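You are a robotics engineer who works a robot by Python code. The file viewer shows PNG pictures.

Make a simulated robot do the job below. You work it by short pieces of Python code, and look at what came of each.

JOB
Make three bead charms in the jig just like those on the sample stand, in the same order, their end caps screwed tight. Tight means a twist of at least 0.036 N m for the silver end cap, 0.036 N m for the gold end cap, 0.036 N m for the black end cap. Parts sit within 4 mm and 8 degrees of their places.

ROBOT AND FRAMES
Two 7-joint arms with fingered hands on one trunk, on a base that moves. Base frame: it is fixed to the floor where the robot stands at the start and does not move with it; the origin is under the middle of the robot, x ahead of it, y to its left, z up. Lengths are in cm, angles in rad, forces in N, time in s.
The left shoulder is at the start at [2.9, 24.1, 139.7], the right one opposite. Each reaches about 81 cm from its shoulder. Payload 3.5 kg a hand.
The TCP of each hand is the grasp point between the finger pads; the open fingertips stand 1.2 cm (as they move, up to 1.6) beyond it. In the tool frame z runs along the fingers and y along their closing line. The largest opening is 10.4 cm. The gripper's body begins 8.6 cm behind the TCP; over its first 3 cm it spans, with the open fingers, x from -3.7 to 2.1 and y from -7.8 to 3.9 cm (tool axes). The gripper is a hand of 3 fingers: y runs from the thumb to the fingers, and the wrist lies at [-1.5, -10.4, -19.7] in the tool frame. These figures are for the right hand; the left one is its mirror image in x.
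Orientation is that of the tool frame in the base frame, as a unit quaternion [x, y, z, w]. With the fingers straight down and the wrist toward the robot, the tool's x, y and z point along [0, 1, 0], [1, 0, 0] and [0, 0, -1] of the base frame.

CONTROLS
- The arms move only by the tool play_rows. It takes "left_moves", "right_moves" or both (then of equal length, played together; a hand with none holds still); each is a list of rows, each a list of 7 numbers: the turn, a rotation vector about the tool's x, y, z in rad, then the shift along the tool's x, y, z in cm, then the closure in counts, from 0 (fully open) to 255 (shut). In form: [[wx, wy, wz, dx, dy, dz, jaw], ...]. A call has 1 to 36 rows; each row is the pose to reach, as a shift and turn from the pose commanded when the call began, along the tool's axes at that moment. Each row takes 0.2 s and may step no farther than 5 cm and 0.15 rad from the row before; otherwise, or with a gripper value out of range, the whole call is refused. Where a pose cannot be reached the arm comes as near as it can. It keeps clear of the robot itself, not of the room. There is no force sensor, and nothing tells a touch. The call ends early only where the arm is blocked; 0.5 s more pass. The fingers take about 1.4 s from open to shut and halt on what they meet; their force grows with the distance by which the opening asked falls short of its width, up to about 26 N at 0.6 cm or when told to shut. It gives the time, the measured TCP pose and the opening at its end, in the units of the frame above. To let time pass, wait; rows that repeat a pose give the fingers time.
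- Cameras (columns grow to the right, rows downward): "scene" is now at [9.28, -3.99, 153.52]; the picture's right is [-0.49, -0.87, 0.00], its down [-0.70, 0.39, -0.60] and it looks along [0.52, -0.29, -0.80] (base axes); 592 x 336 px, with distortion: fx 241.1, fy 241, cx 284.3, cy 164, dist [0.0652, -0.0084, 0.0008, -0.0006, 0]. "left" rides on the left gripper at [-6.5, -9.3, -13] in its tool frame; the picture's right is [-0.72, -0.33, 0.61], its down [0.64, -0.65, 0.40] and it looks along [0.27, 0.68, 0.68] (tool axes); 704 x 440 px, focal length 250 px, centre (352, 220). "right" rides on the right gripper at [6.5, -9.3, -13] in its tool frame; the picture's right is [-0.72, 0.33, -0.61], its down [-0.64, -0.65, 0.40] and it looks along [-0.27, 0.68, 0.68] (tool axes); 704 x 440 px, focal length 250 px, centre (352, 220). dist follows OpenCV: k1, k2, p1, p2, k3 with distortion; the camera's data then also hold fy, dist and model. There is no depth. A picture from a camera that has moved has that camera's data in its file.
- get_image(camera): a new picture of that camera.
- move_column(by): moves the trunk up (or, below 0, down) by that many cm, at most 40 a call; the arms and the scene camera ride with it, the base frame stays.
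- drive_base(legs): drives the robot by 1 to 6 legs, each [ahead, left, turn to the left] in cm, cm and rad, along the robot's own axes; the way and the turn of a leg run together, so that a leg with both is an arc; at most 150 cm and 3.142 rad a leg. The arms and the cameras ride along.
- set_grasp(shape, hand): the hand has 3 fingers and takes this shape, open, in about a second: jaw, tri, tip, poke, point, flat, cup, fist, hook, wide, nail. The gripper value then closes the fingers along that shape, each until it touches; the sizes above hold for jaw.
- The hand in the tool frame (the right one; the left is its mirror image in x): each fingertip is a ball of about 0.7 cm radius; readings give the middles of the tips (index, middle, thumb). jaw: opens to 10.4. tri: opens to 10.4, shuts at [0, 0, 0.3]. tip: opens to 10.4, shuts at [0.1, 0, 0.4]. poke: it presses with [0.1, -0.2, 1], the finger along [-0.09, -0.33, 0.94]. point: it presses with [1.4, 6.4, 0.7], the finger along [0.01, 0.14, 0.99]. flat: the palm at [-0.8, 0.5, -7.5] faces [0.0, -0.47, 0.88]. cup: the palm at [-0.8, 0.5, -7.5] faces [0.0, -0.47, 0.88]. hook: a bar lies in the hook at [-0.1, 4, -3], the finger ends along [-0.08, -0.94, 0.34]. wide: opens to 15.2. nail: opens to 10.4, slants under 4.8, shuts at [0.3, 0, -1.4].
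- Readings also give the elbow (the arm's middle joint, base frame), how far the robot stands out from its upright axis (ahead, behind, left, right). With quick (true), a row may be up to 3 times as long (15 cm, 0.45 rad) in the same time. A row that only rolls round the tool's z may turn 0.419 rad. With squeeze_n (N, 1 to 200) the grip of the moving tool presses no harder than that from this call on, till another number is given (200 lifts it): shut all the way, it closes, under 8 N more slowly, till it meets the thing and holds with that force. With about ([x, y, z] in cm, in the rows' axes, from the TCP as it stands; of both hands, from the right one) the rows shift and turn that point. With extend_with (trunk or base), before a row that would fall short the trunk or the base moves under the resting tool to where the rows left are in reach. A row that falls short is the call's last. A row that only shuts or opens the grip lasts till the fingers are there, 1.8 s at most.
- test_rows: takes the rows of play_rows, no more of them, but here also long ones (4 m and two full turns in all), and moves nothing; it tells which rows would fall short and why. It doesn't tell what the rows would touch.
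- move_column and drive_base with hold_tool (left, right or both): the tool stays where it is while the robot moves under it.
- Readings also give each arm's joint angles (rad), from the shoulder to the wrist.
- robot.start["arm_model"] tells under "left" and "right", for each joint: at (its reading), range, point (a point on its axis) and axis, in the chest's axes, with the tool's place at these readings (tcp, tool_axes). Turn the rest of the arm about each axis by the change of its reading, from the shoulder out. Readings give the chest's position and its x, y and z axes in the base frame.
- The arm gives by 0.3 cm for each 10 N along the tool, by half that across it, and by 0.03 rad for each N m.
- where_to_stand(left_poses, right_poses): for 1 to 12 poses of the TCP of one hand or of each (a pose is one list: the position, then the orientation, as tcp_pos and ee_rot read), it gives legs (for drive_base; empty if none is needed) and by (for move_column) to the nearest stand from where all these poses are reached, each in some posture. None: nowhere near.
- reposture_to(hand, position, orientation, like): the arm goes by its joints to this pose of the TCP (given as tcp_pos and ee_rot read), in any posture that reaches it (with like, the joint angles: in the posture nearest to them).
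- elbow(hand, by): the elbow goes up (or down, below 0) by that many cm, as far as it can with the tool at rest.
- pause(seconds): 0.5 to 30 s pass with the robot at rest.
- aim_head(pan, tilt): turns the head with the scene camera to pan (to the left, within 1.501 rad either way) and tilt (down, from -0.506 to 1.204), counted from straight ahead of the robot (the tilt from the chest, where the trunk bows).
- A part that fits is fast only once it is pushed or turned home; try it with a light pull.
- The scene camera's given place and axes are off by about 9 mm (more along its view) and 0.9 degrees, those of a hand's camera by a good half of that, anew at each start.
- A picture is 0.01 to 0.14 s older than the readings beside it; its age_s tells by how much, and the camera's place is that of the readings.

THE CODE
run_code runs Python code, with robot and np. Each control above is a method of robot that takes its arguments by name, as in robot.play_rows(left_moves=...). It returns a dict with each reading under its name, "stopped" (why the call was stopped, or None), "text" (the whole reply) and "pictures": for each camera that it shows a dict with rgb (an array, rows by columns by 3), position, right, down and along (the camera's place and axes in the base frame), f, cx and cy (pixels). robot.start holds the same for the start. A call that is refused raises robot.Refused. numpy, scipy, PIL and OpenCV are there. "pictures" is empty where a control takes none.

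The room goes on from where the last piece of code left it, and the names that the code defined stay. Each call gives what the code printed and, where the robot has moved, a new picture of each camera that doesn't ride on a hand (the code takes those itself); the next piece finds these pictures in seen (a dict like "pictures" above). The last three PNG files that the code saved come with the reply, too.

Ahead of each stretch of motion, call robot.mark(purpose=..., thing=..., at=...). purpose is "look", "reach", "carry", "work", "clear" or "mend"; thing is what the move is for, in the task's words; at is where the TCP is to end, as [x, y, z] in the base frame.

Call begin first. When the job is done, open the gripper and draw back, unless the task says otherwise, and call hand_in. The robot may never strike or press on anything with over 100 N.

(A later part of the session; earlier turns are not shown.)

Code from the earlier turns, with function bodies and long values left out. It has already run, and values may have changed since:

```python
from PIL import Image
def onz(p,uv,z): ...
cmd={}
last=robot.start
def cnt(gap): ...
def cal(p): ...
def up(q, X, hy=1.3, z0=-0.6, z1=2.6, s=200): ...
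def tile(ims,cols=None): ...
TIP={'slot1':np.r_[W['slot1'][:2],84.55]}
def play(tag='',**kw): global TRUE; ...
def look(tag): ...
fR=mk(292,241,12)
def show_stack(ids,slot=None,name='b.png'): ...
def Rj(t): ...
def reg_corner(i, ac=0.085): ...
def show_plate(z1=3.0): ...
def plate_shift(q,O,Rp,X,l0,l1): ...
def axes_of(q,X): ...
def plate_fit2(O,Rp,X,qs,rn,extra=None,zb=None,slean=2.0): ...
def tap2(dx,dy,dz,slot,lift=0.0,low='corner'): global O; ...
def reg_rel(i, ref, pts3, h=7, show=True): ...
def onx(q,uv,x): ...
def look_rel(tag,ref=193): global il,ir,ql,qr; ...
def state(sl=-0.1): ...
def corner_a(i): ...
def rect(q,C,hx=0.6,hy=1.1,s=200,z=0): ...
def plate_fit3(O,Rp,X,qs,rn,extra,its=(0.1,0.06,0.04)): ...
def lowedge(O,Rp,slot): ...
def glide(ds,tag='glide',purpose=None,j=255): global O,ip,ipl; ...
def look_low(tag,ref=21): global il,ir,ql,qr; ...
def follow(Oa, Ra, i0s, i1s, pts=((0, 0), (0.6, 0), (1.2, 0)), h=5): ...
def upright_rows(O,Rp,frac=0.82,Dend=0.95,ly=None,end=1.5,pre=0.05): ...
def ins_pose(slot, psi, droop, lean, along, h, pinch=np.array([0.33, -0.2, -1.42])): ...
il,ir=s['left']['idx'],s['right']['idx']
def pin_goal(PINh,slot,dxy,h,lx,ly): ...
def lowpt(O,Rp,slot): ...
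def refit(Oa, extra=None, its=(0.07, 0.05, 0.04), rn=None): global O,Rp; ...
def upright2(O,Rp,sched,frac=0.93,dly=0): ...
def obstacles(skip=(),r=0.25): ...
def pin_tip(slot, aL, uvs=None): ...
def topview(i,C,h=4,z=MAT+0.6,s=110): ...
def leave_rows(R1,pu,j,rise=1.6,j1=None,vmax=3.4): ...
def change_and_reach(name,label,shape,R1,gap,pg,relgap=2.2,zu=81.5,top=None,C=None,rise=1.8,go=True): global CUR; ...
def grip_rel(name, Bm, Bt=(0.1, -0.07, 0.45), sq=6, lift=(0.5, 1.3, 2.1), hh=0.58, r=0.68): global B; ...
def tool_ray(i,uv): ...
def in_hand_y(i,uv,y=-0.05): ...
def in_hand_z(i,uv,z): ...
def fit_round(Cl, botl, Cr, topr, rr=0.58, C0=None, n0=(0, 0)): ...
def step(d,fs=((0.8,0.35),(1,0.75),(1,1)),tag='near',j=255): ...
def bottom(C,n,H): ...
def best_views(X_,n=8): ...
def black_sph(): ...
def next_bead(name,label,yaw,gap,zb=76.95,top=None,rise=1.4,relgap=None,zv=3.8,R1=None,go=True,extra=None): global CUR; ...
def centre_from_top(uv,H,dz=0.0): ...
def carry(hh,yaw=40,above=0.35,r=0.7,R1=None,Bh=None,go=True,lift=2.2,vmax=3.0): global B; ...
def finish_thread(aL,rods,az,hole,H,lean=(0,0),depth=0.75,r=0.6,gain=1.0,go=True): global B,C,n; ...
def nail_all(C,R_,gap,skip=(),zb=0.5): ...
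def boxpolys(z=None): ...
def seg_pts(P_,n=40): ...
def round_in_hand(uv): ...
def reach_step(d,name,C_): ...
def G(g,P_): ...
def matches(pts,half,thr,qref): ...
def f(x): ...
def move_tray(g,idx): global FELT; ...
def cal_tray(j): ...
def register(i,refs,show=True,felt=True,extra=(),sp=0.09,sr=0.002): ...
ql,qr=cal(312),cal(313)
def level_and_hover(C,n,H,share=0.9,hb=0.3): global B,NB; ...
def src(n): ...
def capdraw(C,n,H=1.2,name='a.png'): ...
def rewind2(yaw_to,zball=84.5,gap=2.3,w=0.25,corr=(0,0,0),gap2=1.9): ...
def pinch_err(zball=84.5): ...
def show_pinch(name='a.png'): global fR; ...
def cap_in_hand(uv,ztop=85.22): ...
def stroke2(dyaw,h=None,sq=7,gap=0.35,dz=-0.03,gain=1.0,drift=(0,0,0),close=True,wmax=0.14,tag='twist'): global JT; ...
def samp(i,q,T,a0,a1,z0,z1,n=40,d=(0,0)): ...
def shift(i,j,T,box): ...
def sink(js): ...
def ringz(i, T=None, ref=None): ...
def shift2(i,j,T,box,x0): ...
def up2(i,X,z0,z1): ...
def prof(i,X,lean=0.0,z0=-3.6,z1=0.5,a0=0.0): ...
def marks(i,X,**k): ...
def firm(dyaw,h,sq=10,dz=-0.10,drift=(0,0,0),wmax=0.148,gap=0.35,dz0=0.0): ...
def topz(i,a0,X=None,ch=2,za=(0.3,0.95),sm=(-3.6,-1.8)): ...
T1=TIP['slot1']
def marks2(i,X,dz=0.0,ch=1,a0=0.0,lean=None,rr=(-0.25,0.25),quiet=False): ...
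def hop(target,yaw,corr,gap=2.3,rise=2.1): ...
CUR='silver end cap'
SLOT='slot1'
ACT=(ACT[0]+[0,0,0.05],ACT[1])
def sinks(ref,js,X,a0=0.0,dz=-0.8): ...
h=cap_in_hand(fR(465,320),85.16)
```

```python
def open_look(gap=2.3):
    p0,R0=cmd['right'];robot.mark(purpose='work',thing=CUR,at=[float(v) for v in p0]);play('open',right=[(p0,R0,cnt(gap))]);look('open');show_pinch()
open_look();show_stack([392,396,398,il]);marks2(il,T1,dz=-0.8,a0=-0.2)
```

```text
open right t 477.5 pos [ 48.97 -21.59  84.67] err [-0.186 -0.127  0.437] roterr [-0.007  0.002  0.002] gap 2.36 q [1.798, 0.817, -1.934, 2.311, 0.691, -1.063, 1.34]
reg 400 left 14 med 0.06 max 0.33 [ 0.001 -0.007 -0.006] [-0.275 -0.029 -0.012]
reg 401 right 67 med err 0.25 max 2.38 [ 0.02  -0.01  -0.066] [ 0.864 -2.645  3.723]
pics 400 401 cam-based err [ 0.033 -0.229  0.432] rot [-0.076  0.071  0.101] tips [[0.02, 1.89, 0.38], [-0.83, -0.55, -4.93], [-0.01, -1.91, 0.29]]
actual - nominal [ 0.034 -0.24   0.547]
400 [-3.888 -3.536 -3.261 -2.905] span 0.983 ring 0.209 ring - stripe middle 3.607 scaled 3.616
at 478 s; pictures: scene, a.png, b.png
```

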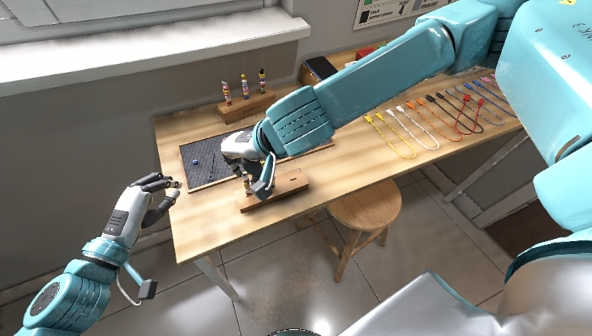

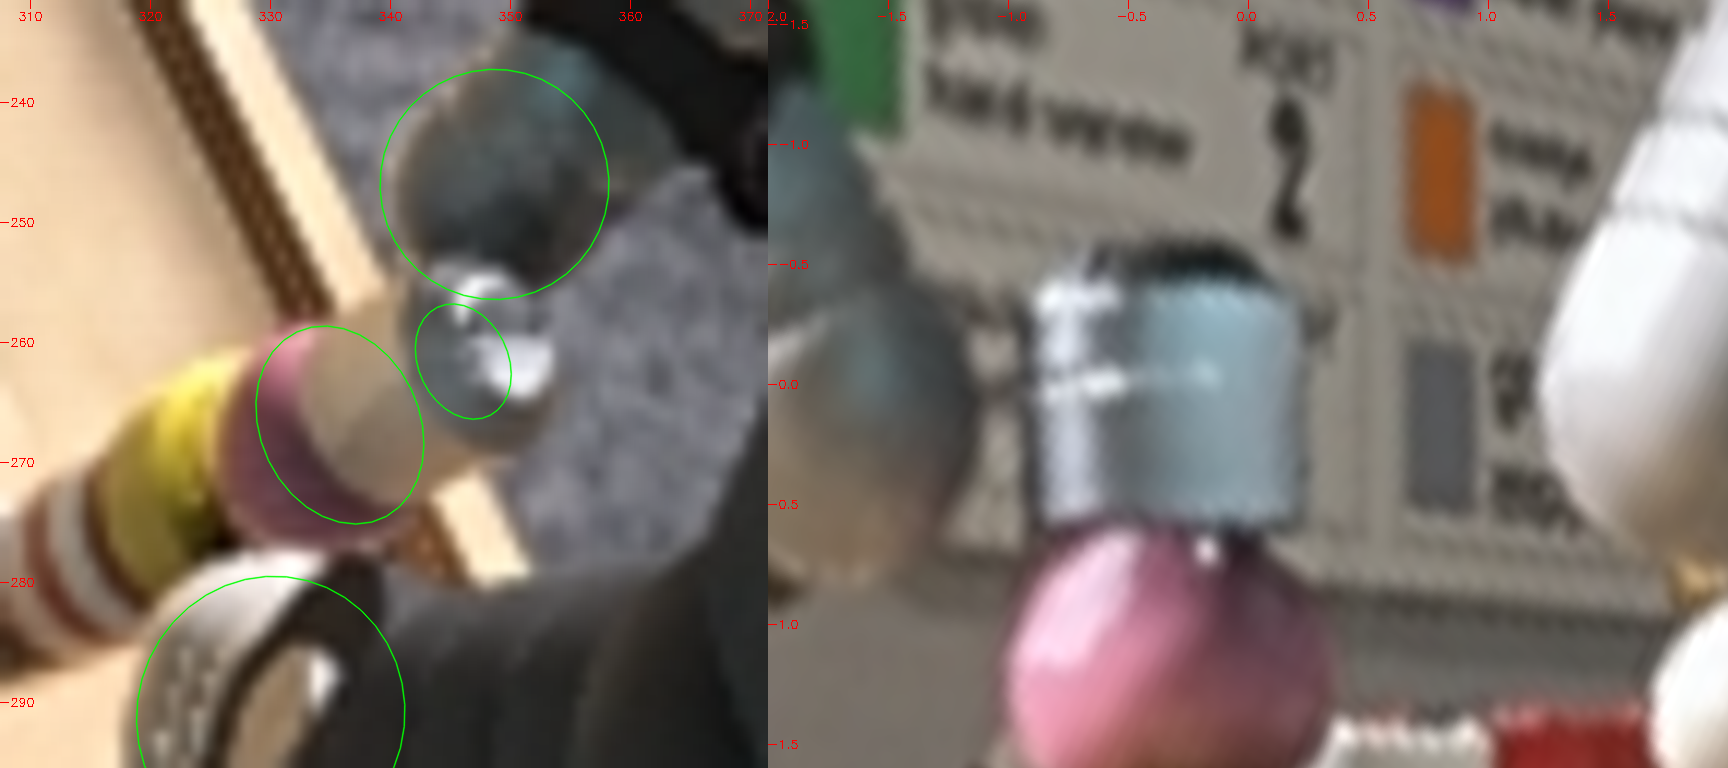

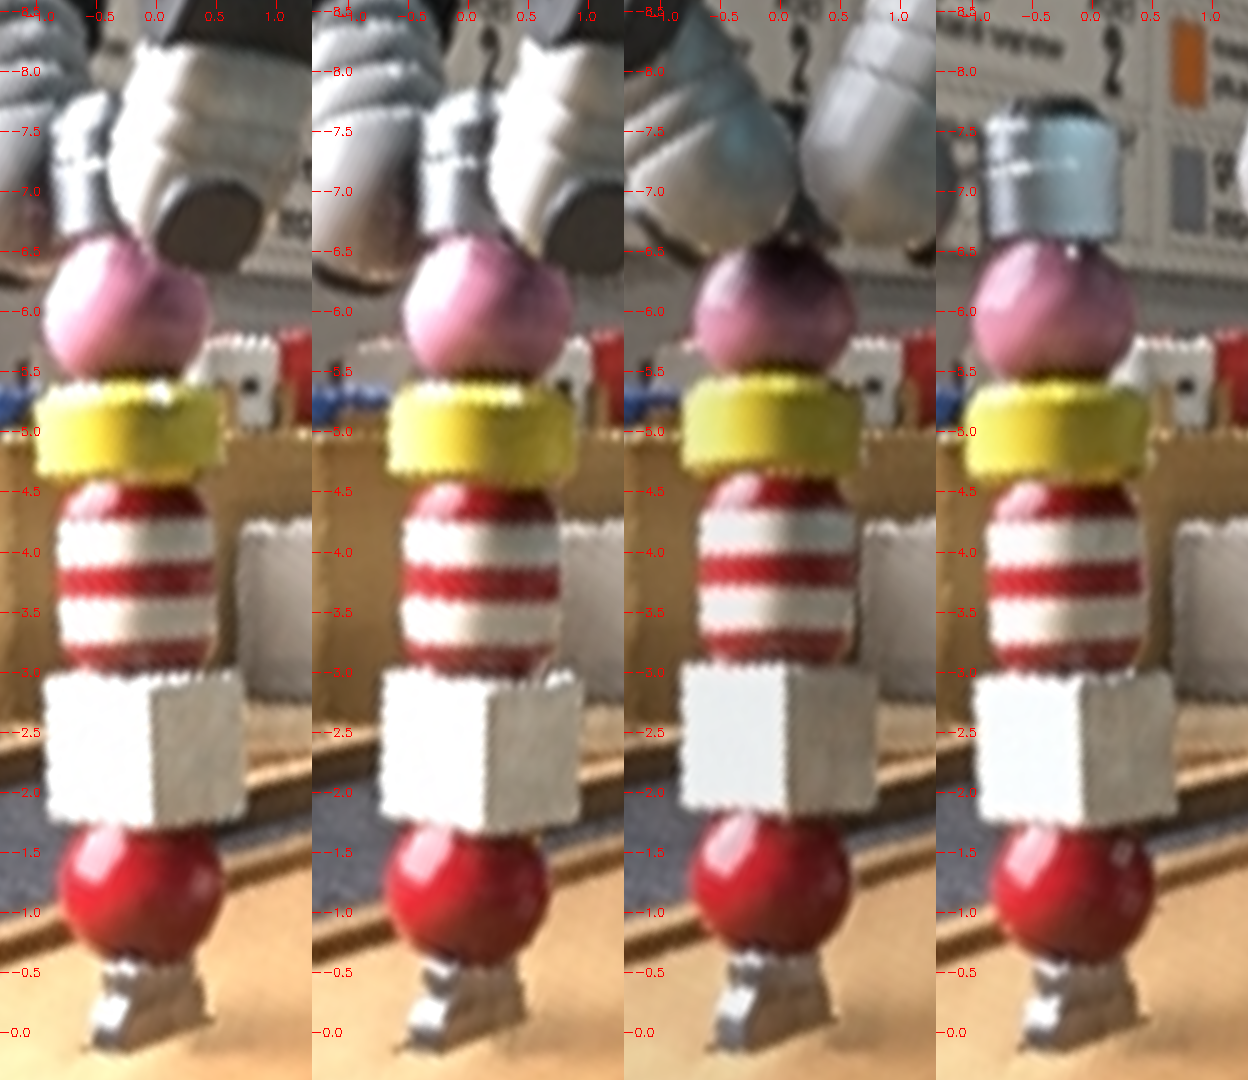

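```python
for i in(380,386,390,372):
    s=shift2(i,400,T1,(-0.7,0.35,-4.0,-2.7),(-0.04,0));c=shift2(i,400,T1,(-0.8,0.2,-0.65,0.7),(-0.06,-0.02));print(i,c.round(3),s.round(3),(c[1]-s[1]).round(3))
marks2(400,T1,dz=-0.8,a0=-0.34,rr=(-0.15,0.08))
Image.fromarray(tile([up(cal(i),T1+[0.28,0.1,0],hy=0.8,z0=-3.6,z1=0.9,s=260) for i in(372,380,390,400)],4)).save('b.png')
```

```text
380 [-0.072 -0.039] [-0.052 -0.   ] -0.039
386 [-0.072 -0.038] [-0.056 -0.001] -0.038
390 [-0.058 -0.009] [-0.051  0.012] -0.021
372 [-0.073 -0.052] [-0.068 -0.016] -0.036
400 [-3.894 -3.538 -3.266 -2.913] span 0.981 ring -0.036 ring - stripe middle 3.367 scaled 3.381
at 478 s; pictures: b.png
```

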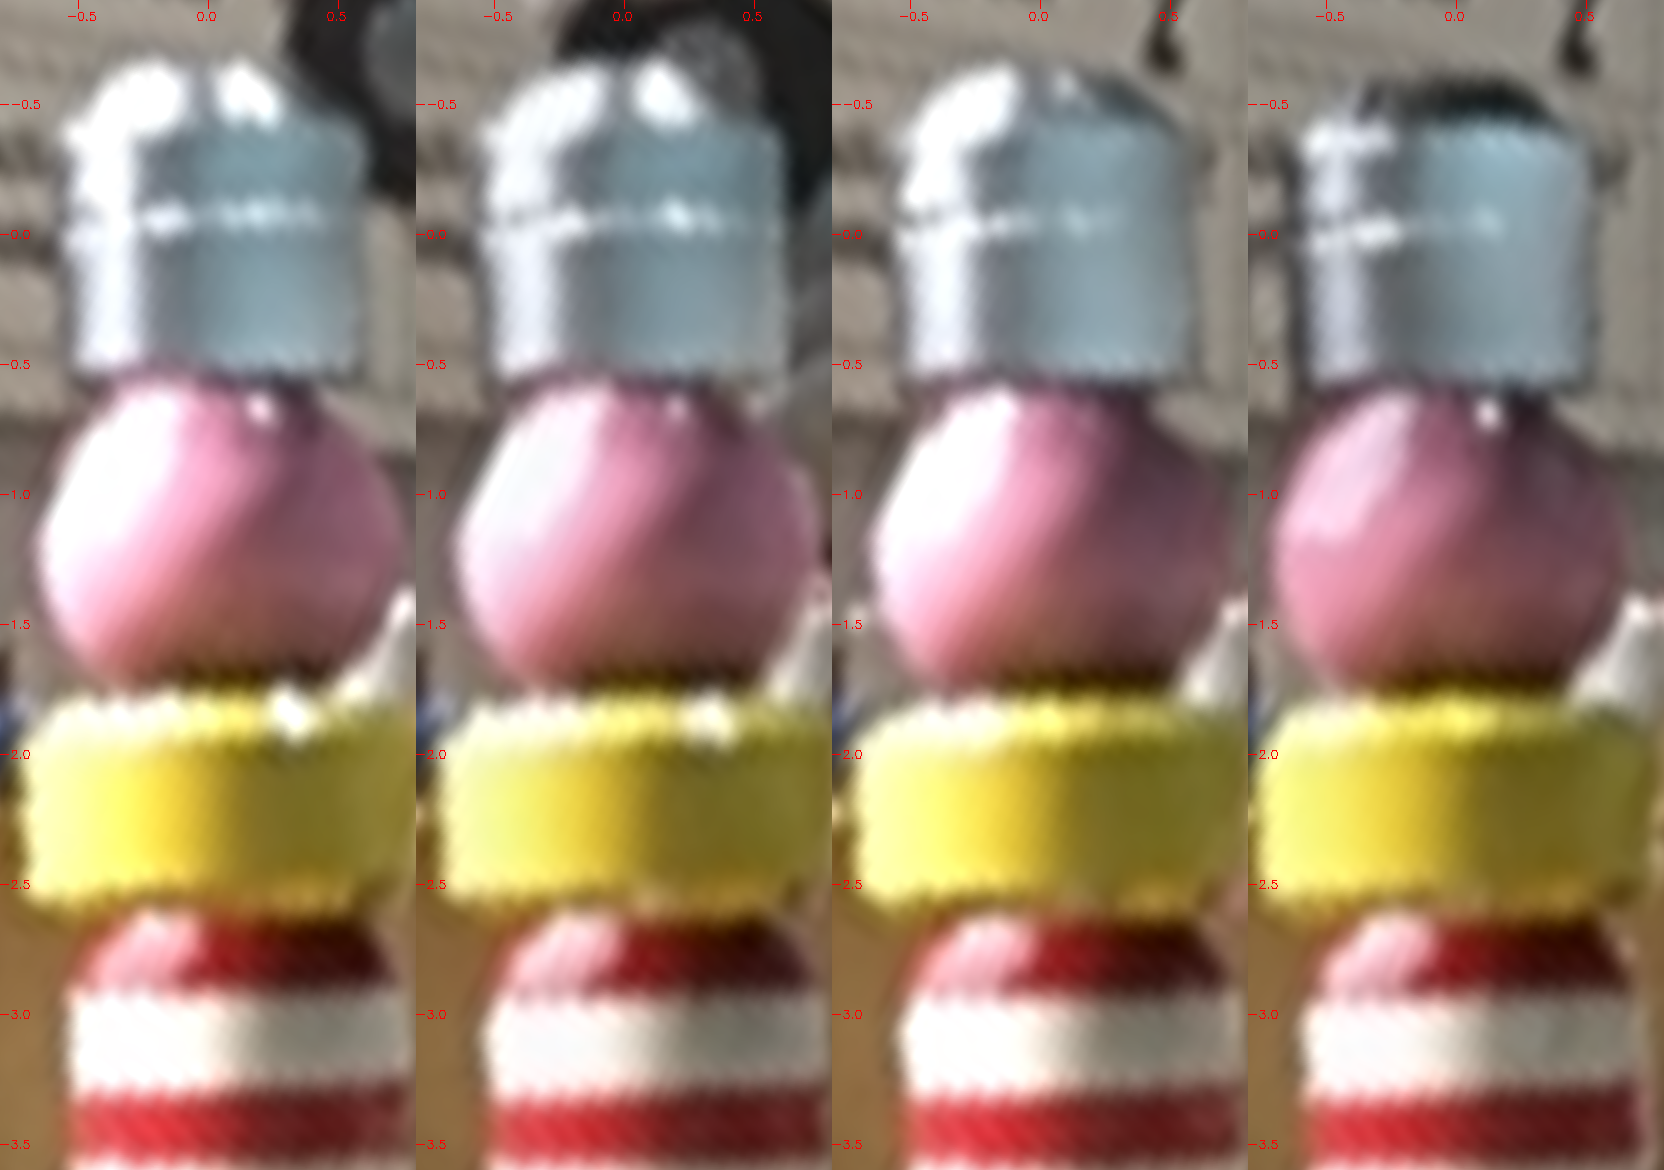

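```python
Xc=onz(qr,fR(503,345),85.13);off=(Xc-TIP[SLOT])*[1,1,0];print(off)
rewind2(142,zball=84.40,corr=off+[0.12,-0.18,0.03],gap2=2.3);show_pinch()
```

```text
[ 0.392 -0.068  0.   ]
every row is in reach
right fingertips at the last pose, as now bent (base frame): [[48.1, -20.4, 84.2], [50.5, -21.3, 89.5], [51.1, -22.8, 84.3]]
rewind right t 480.3 pos [ 49.58 -21.68  84.63] err [-0.071 -0.189  0.396] roterr [-0.006  0.003  0.001] gap 2.35 q [1.723, 0.545, -1.777, 1.484, 2.217, -1.361, -1.686]
reg 402 left 14 med 0.08 max 0.15 [-0.008 -0.015 -0.028] [-0.323  0.018  0.011]
reg 403 right 53 med err 0.88 max 2.35 [ 0.008  0.043 -0.007] [-1.375 -1.727 -0.165]
pics 402 403 cam-based err [-0.119 -0.013  0.398] rot [-0.517  0.155  0.021] tips [[0.02, 1.89, 0.38], [-0.79, -0.38, -4.79], [-0.01, -1.91, 0.29]]
actual - nominal [-0.112 -0.062  0.507]
pinch rel axis [ 0.37 -0.07 -0.01] in tool [-0.17 -0.33  0.01]
at 480 s; pictures: scene, a.png
```

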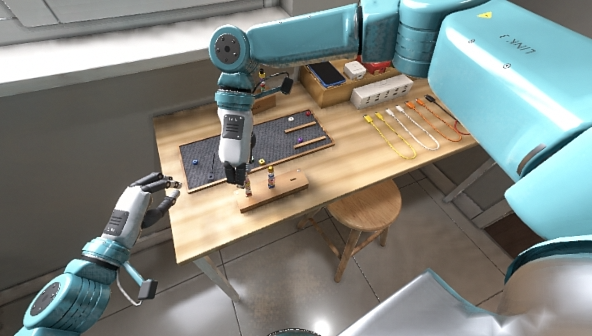

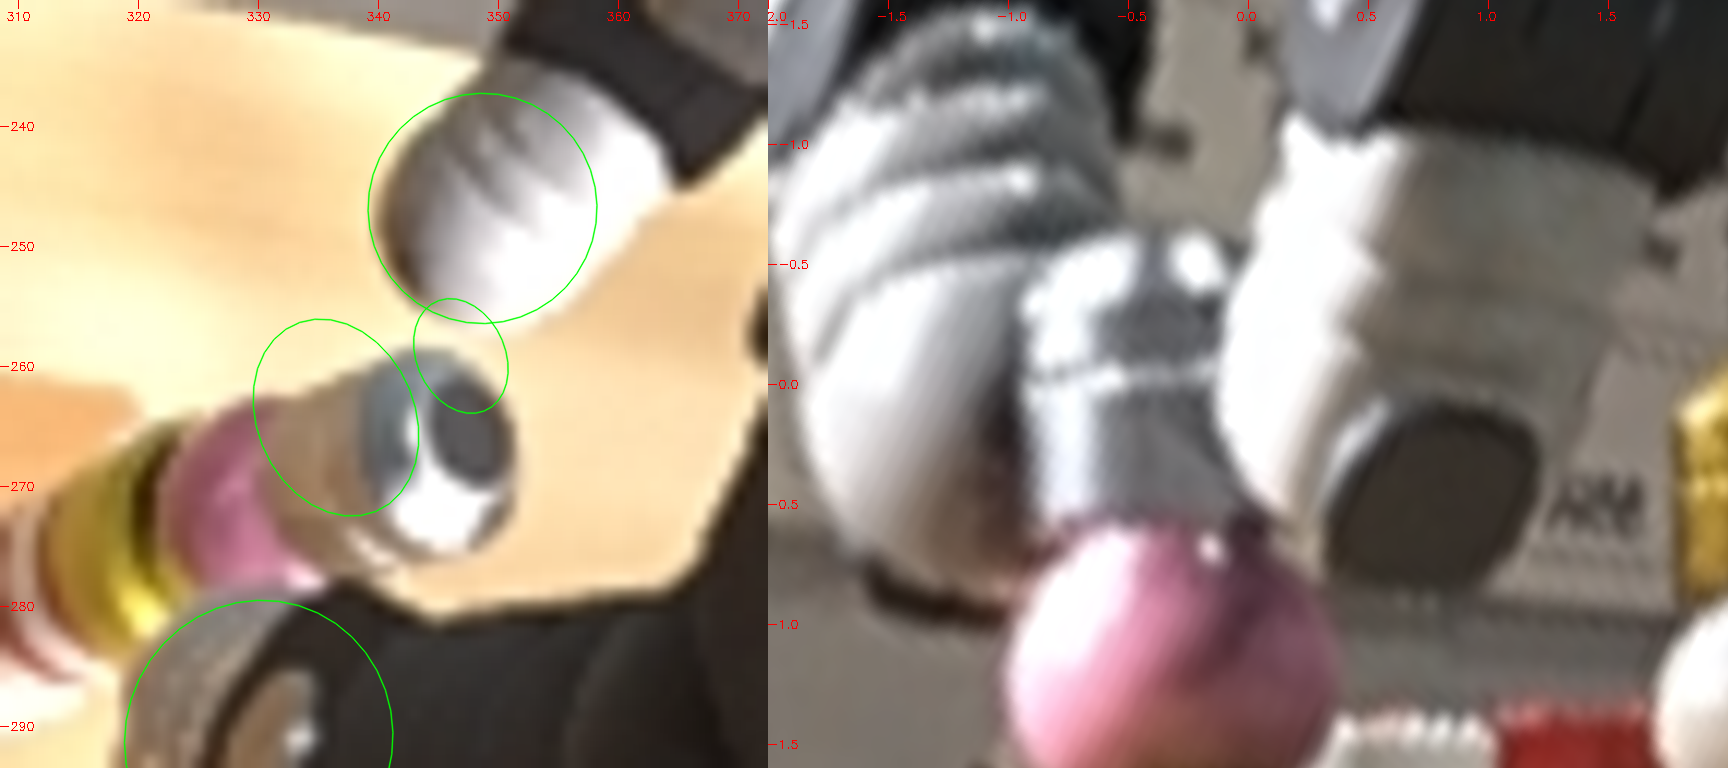

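```python
TB=np.array([0.075,-0.07,0.24])
h=cap_in_hand(fR(470,432),85.13)
firm(-80,h,sq=10,drift=(-0.40,0.03,0),dz=-0.05)
```

```text
cap rel TIP [0.41 0.03] in hand [-0.07 -0.04  0.24] want [ 0.075 -0.07   0.24 ]
every row is in reach
right fingertips at the last pose, as now bent (base frame): [[50.3, -19.8, 84.2], [49.9, -22.3, 89.4], [48.5, -23.2, 84.3]]
twist right t 483.8 pos [ 49.36 -21.51  84.59] err [-0.036 -0.143  0.414] roterr [ 0.001 -0.     0.006] gap 0.59 q [1.976, 0.831, -2.133, 2.112, 1.265, -0.522, 0.321]
reg 404 left 11 med 0.09 max 2.21 [-0.004  0.023 -0.02 ] [-0.73   0.119 -0.794]
reg 405 right 67 med err 0.08 max 3.09 [-0.     0.015  0.037] [ 1.783  0.369 -0.03 ]
pics 404 405 cam-based err [0.045 0.009 0.315] rot [ 0.027 -0.065  0.404] tips [[0.12, 0.86, 0.38], [-0.81, -0.33, -5.95], [-0.06, -1.26, 0.36]]
actual - nominal [ 0.023 -0.004  0.417]
pinch rel axis [ 0.15  0.12 -0.25] in tool [-0.07  0.17  0.25]
at 484 s; pictures: scene, a.png
```

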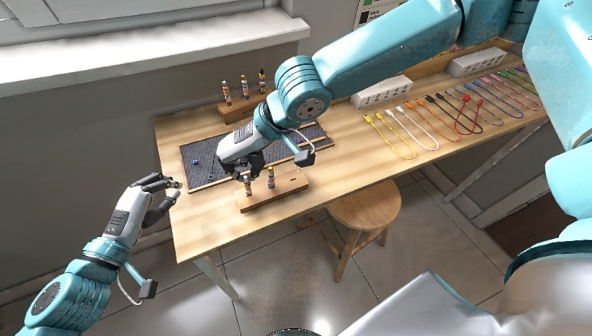

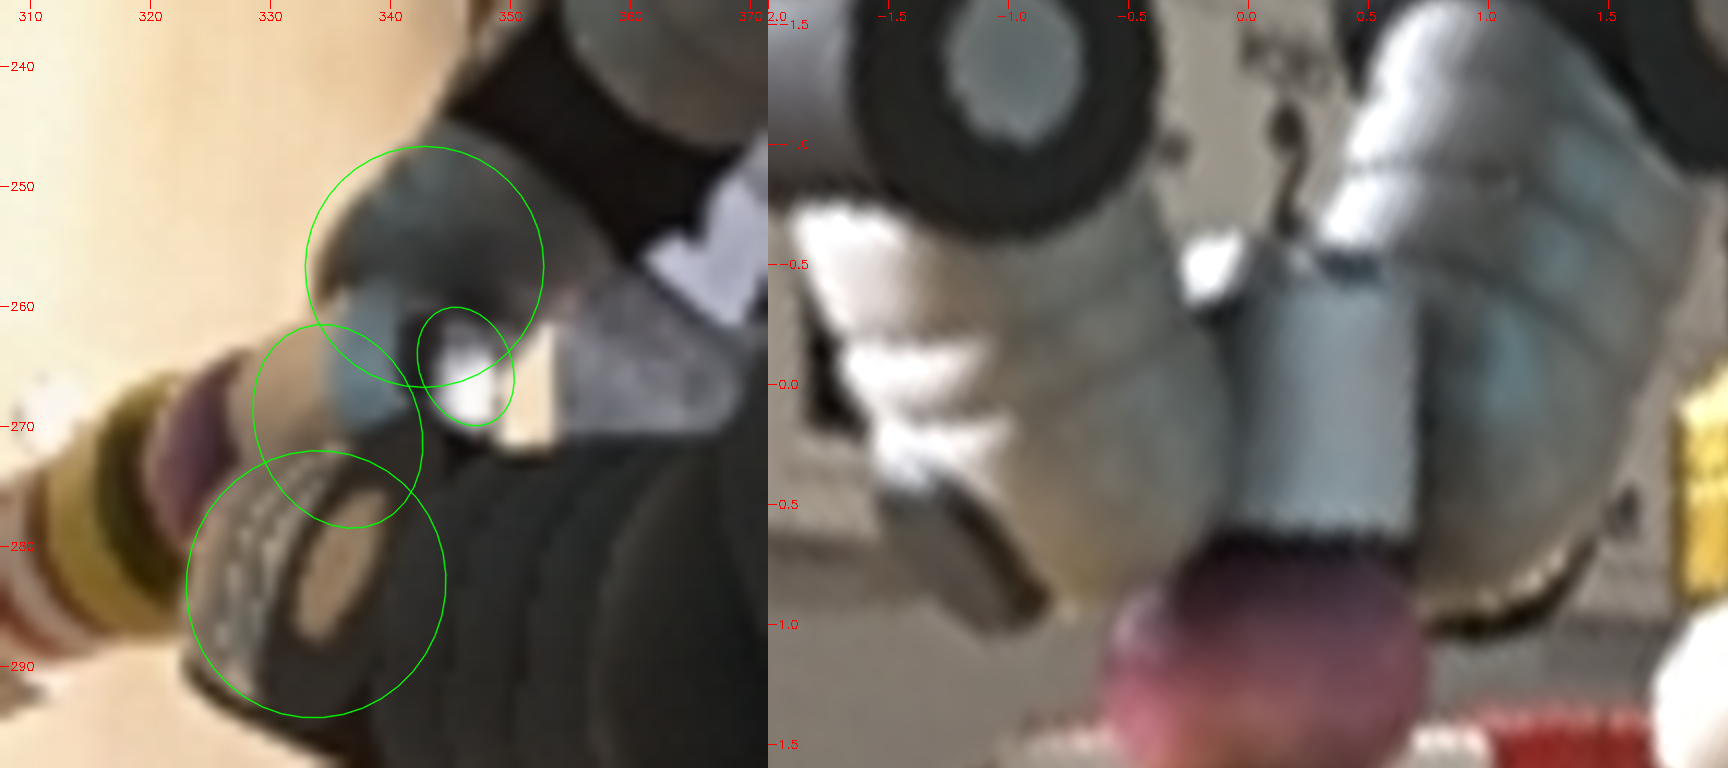

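```python
rewind2(142,zball=84.36,corr=(0.06,0.0,-0.05),gap2=2.3);show_pinch()
for i,a in((396,0.18),(402,-0.34)): 
    s=shift2(i,il,T1,(-0.5+a*.6,0.5+a*.6,-4.0,-2.7),((0.12-a)*0.6,0));c=shift2(i,il,T1,(-0.55+a,-0.05+a,-0.5,0.65),(0.12-a,0));print(i,c.round(3),s.round(3),(c[1]-s[1]).round(3))
Image.fromarray(tile([up(cal(i),T1,hy=1.0,z0=-3.6,z1=0.9,s=230) for i in(392,396,402,il)],4)).save('b.png')
```

```text
every row is in reach
right fingertips at the last pose, as now bent (base frame): [[48.5, -21.2, 84.2], [49.9, -21.1, 90.6], [50.2, -22.2, 84.4]]
rewind right t 486.9 pos [ 49.17 -21.64  84.74] err [-0.059 -0.239  0.523] roterr [ 0.009  0.001 -0.001] gap 2.49 q [1.744, 0.555, -1.799, 1.518, 2.227, -1.335, -1.676]
reg 406 left 14 med 0.08 max 0.34 [-0.017 -0.006 -0.022] [-0.457 -0.005  0.283]
reg 407 right 49 med err 0.81 max 2.53 [ 0.023 -0.088 -0.022] [-0.15  -2.256  0.742]
pics 406 407 cam-based err [-0.162  0.004  0.489] rot [ 0.287  0.104 -0.09 ] tips [[0.11, 1.87, 0.41], [-0.88, -0.41, -4.67], [0.01, -2.05, 0.33]]
actual - nominal [-0.157  0.004  0.572]
pinch rel axis [-0.12  0.01  0.1 ] in tool [ 0.07  0.1  -0.11]
396 [-0.198 -0.035] [-0.153  0.017] -0.052
402 [0.335 0.004] [0.194 0.006] -0.002
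at 487 s; pictures: scene, a.png, b.png
```

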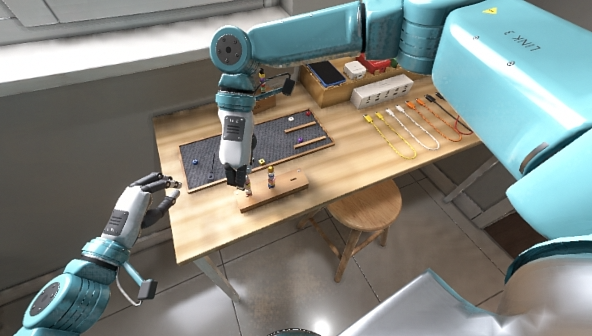

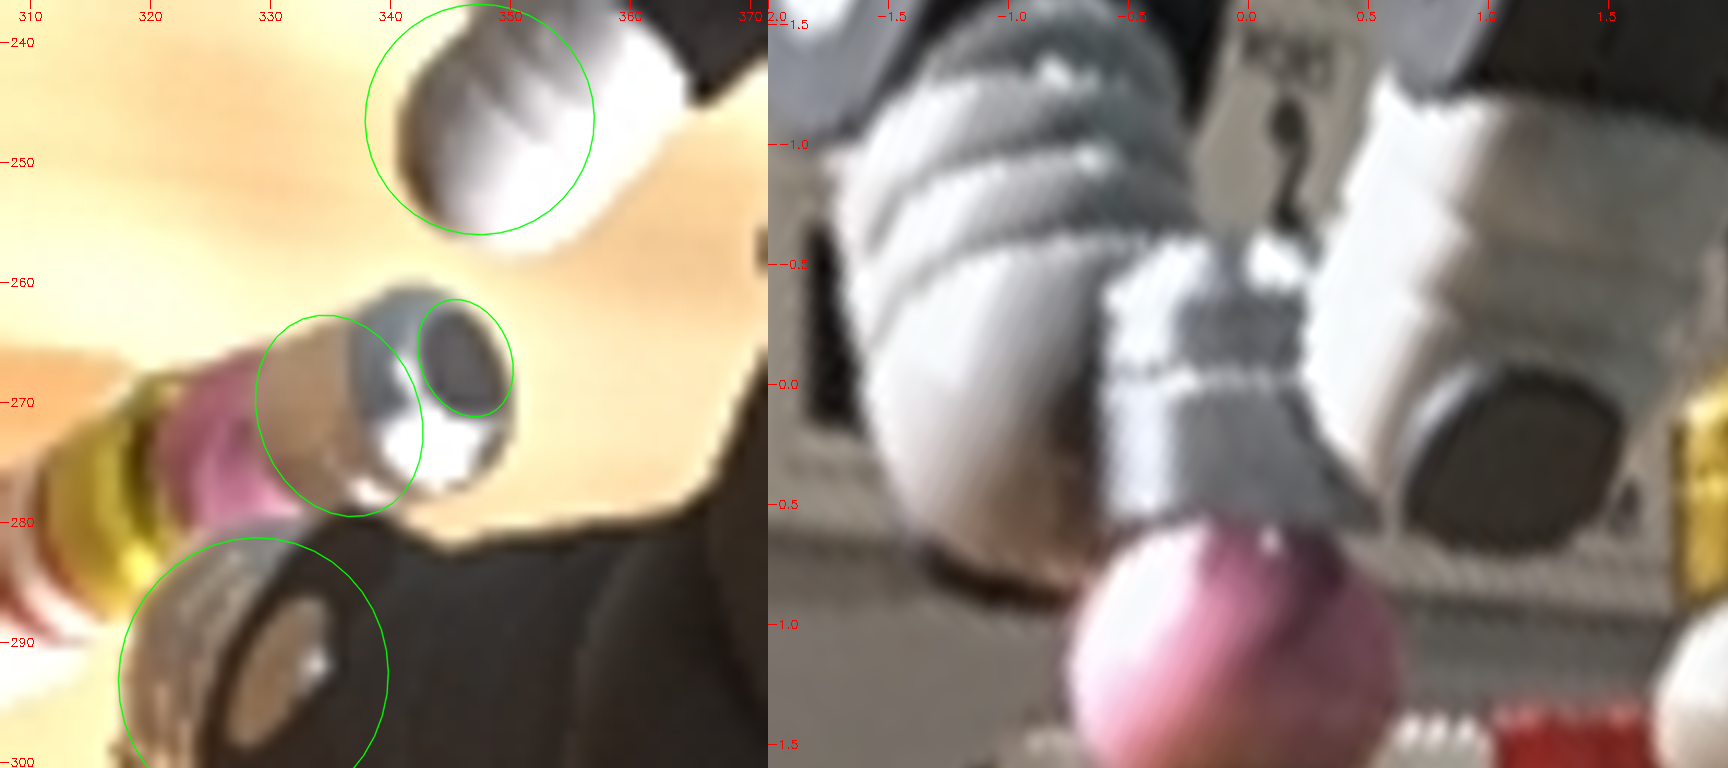

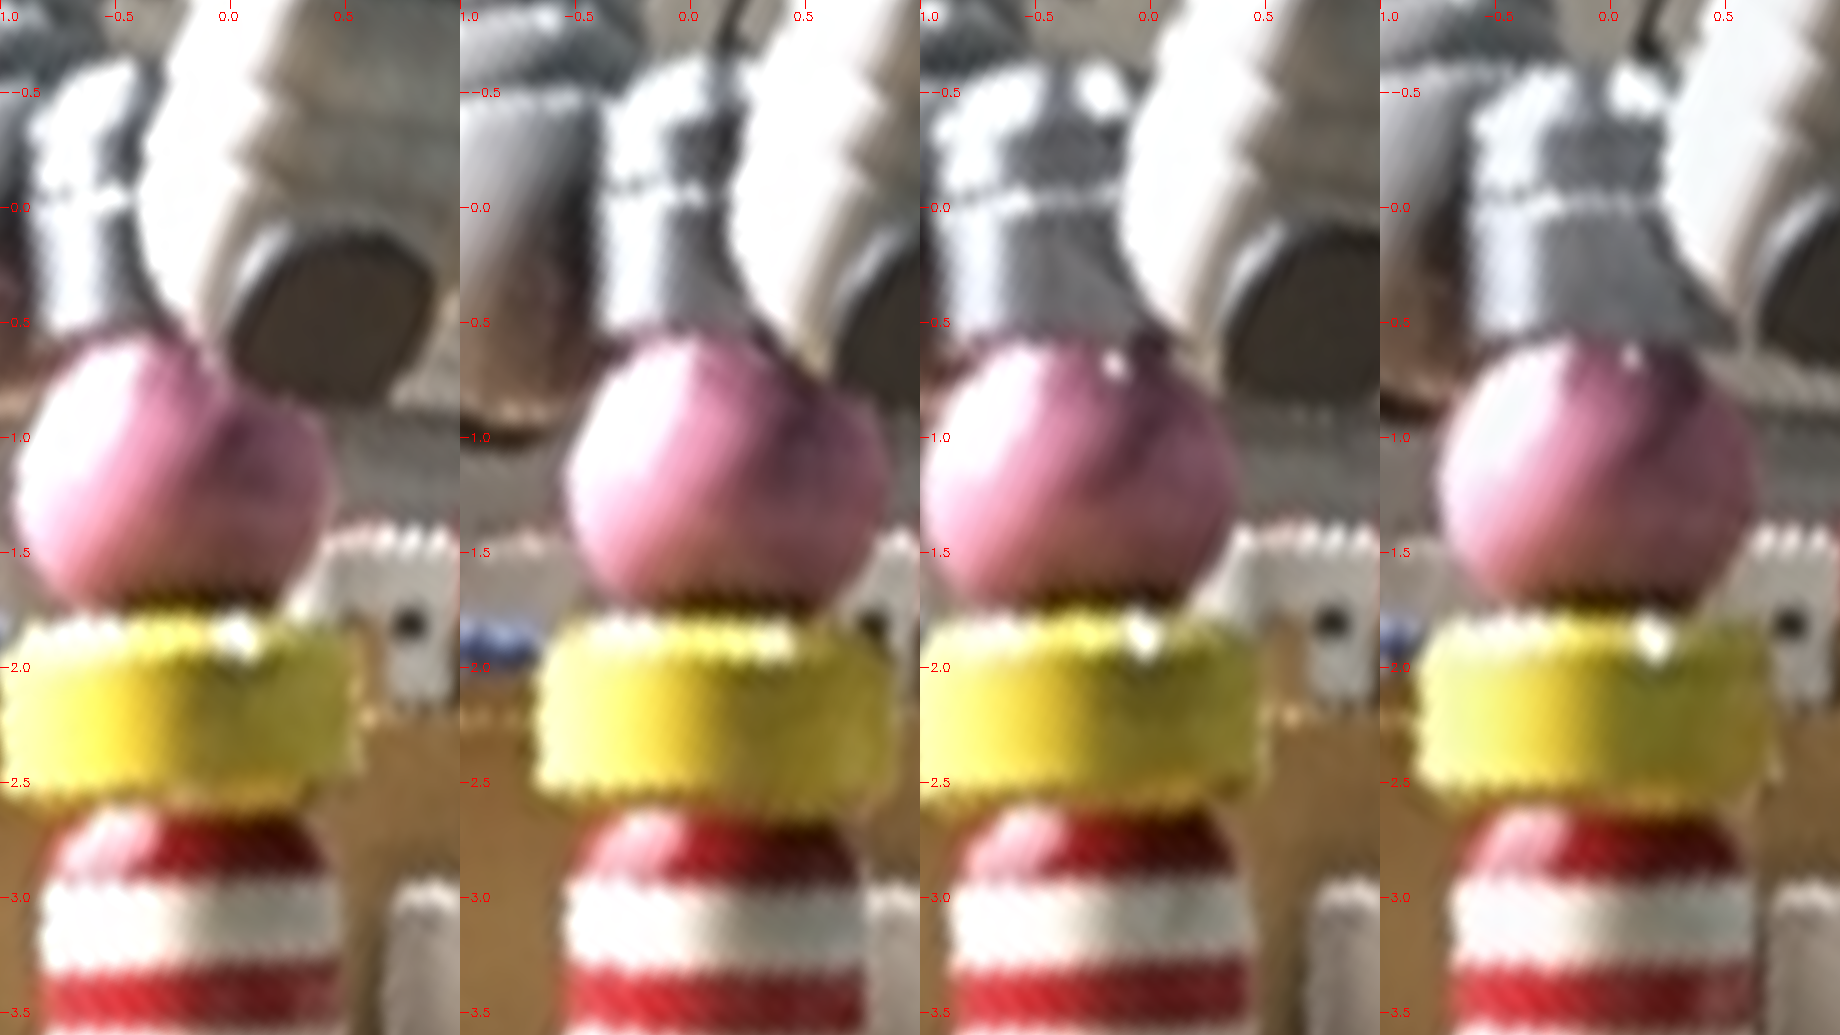

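```python
h=cap_in_hand(fR(464,360),85.11)
firm(-80,h,sq=10,drift=(-0.15,0.0,0),dz=-0.02,dz0=-0.06);show_pinch('b.png')
tp=np.array(last['right_fingertips']);assert tp[0,1]-tp[2,1]>1.85
rewind2(142,zball=84.36,corr=(0.10,0.0,-0.08),gap2=2.3);show_pinch()
def rel(i,j,X,dz=-0.8):
    s=shift2(i,j,X,(-0.5,0.5,-3.2+dz,-1.9+dz),(0,0));c=shift2(i,j,X,(-0.55,0.15,-0.5,0.65),(s[0]*1.7,s[1]));print(i,j,c.round(3),s.round(3),'sank',round(c[1]-s[1]-0.2*c[0]/7.5,3))
rel(406,il,T1)
```

```text
cap rel TIP [-0.02  0.08] in hand [-0.04 -0.11  0.24] want [ 0.075 -0.07   0.24 ]
every row is in reach
right fingertips at the last pose, as now bent (base frame): [[50.2, -19.9, 84.2], [49.8, -22.3, 89.3], [48.3, -23.3, 84.3]]
twist right t 490.6 pos [ 49.25 -21.54  84.62] err [-0.005 -0.133  0.452] roterr [-0.005 -0.001 -0.003] gap 0.98 q [1.977, 0.829, -2.128, 2.124, 1.237, -0.539, 0.361]
reg 408 left 14 med 0.15 max 0.56 [ 0.021  0.003 -0.006] [-0.165  0.14  -0.641]
reg 409 right 68 med err 0.08 max 3.07 [-0.032  0.027 -0.004] [0.436 0.971 0.272]
pics 408 409 cam-based err [0.049 0.004 0.398] rot [-0.335 -0.016 -0.161] tips [[0.09, 1.05, 0.37], [-0.78, -0.14, -5.79], [0.07, -1.03, 0.16]]
actual - nominal [0.017 0.005 0.512]
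pinch rel axis [ 0.01  0.08 -0.17] in tool [0.03 0.07 0.17]
every row is in reach
right fingertips at the last pose, as now bent (base frame): [[48.3, -21.0, 84.2], [49.8, -21.0, 90.4], [50.1, -22.3, 84.3]]
rewind right t 493.6 pos [ 49.23 -21.67  84.61] err [-0.044 -0.264  0.5  ] roterr [ 0.003 -0.006  0.002] gap 2.41 q [1.768, 0.55, -1.833, 1.529, 2.238, -1.318, -1.679]
reg 410 left 14 med 0.13 max 1.2 [-0.009 -0.02  -0.022] [-0.209 -0.068  0.123]
reg 411 right 53 med err 0.8 max 2.34 [-0.047 -0.167 -0.031] [-0.969 -1.897  1.789]
pics 410 411 cam-based err [-0.258 -0.09   0.41 ] rot [ 0.154 -0.369  0.043] tips [[0.06, 1.8, 0.42], [-0.83, -0.49, -4.7], [0.0, -1.88, 0.37]]
actual - nominal [-0.254 -0.089  0.513]
pinch rel axis [-0.17 -0.09 -0.08] in tool [0.18 0.08 0.08]
406 410 [-0.008 -0.024] [ 0.022 -0.029] sank 0.005
at 494 s; pictures: scene, b.png, a.png
```

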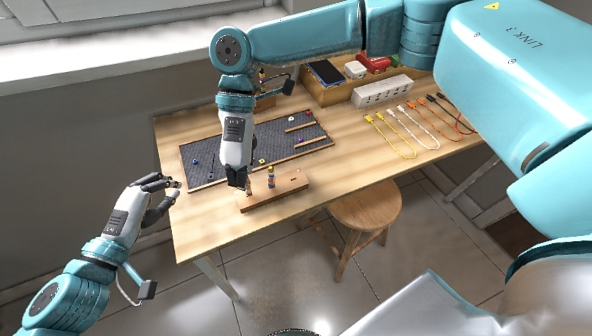

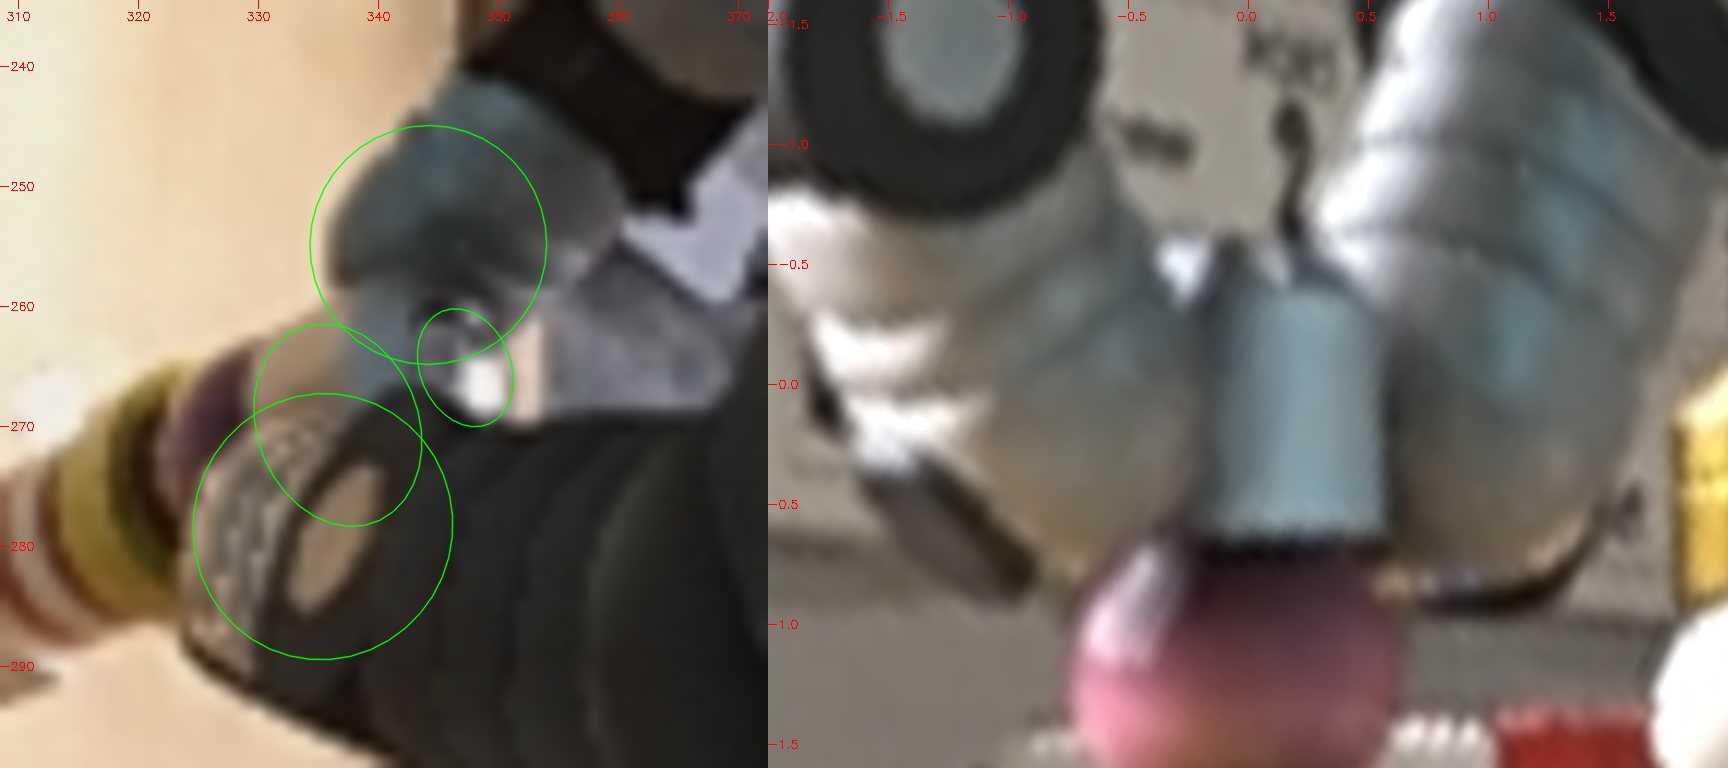

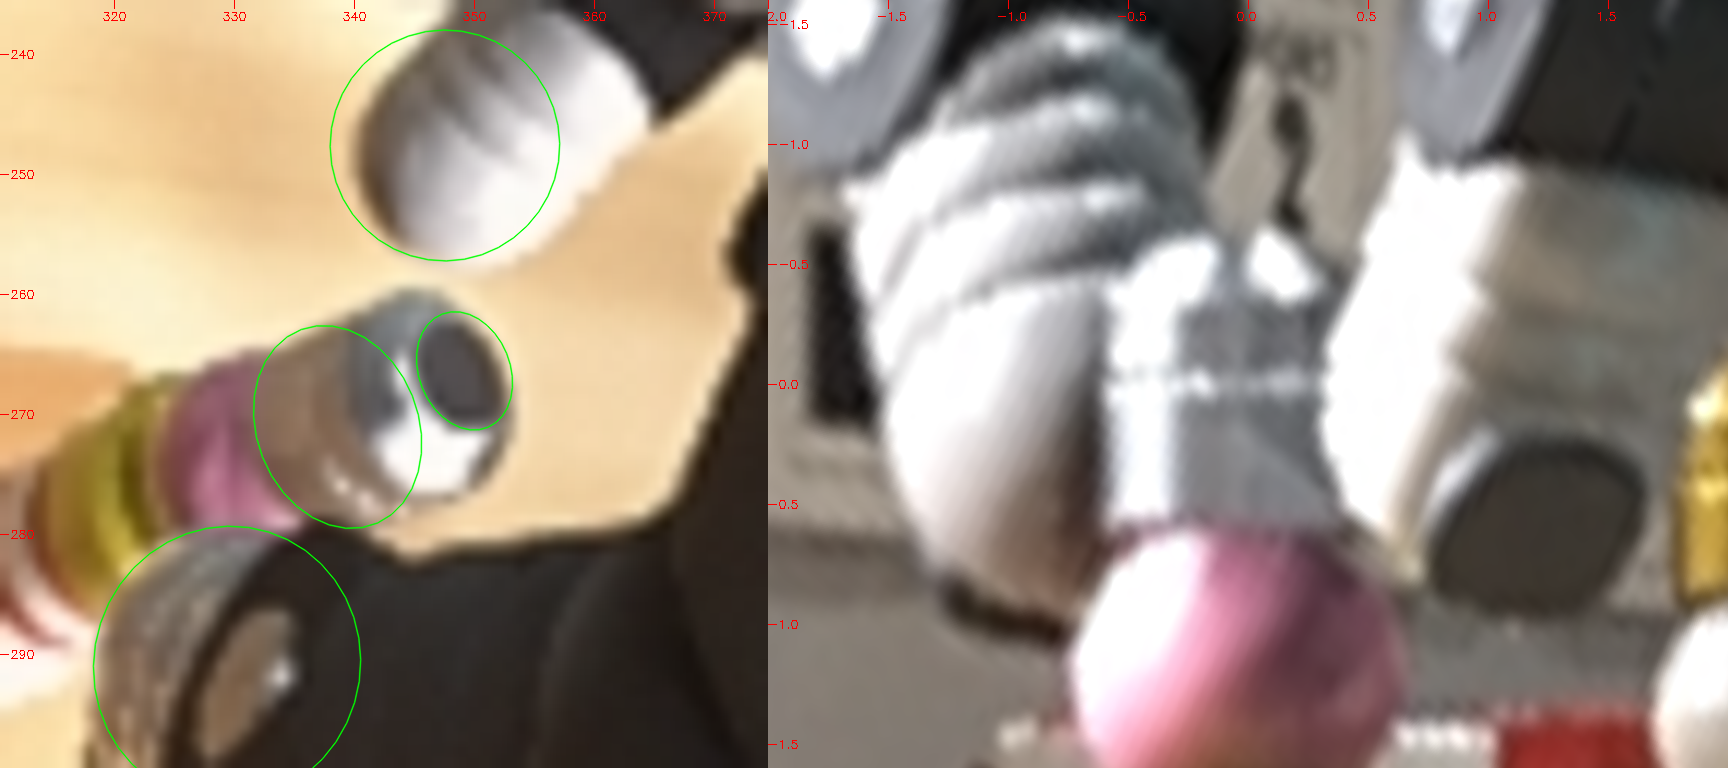

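```python
for i in(406,410): marks2(i,T1,dz=-0.8,a0=-0.05,rr=(-0.15,0.08))
h=cap_in_hand(fR(463,360),85.10)
firm(-75,h,sq=13,drift=(-0.15,0.0,0),dz=0.0,gap=0.2);show_pinch('b.png')
open_look();marks2(il,T1,dz=-0.8,a0=0,rr=(-0.15,0.08));rel(406,il,T1);rel(410,il,T1)
```

```text
406 [-3.894 -3.542 -3.272 -2.916] span 0.978 ring -0.04 ring - stripe middle 3.366 scaled 3.39
410 [-3.916 -3.552 -3.282 -2.917] span 0.999 ring -0.055 ring - stripe middle 3.362 scaled 3.315
cap rel TIP [-0.09  0.1 ] in hand [-0.13 -0.02  0.24] want [ 0.075 -0.07   0.24 ]
every row is in reach
right fingertips at the last pose, as now bent (base frame): [[50.0, -19.8, 84.1], [50.0, -22.1, 89.2], [48.5, -23.2, 84.3]]
twist right t 497.1 pos [ 49.37 -21.35  84.56] err [ 0.111 -0.053  0.45 ] roterr [ 0.002  0.002 -0.   ] gap 0.14 q [2.026, 0.796, -2.18, 2.077, 1.443, -0.485, 0.124]
reg 412 left 11 med 0.09 max 1.3 [-0.018  0.032 -0.003] [-0.269  0.246 -0.686]
reg 413 right 82 med err 0.09 max 3.0 [-0.056 -0.019  0.061] [2.089 0.529 0.562]
pics 412 413 cam-based err [0.222 0.03  0.41 ] rot [ 0.082 -0.046  0.068] tips [[0.16, 0.27, 0.23], [-0.94, -0.43, -5.5], [-0.47, 0.08, -0.07]]
actual - nominal [0.171 0.012 0.512]
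pinch rel axis [ 0.19  0.2  -0.22] in tool [-0.09  0.26  0.22]
open right t 498.5 pos [ 49.32 -21.37  84.55] err [-0.025 -0.094  0.441] roterr [-0.002  0.001  0.001] gap 2.3 q [2.026, 0.798, -2.18, 2.08, 1.442, -0.487, 0.126]
reg 414 left 14 med 0.06 max 0.5 [-0.005 -0.025 -0.035] [-0.445 -0.045  0.226]
reg 415 right 82 med err 0.08 max 3.08 [-0.017  0.022  0.063] [1.705 0.485 1.92 ]
pics 414 415 cam-based err [-0.036 -0.044  0.438] rot [0.12  0.121 0.009] tips [[0.02, 1.92, 0.36], [-0.79, -0.4, -4.69], [0.12, -2.02, 0.21]]
actual - nominal [-0.001 -0.042  0.54 ]
414 [-3.875 -3.532 -3.254 -2.9  ] span 0.975 ring -0.028 ring - stripe middle 3.362 scaled 3.397
406 414 [-0.298 -0.028] [-0.179 -0.01 ] sank -0.01
410 414 [-0.294 -0.002] [-0.193  0.017] sank -0.012
at 498 s; pictures: scene, b.png, a.png
```

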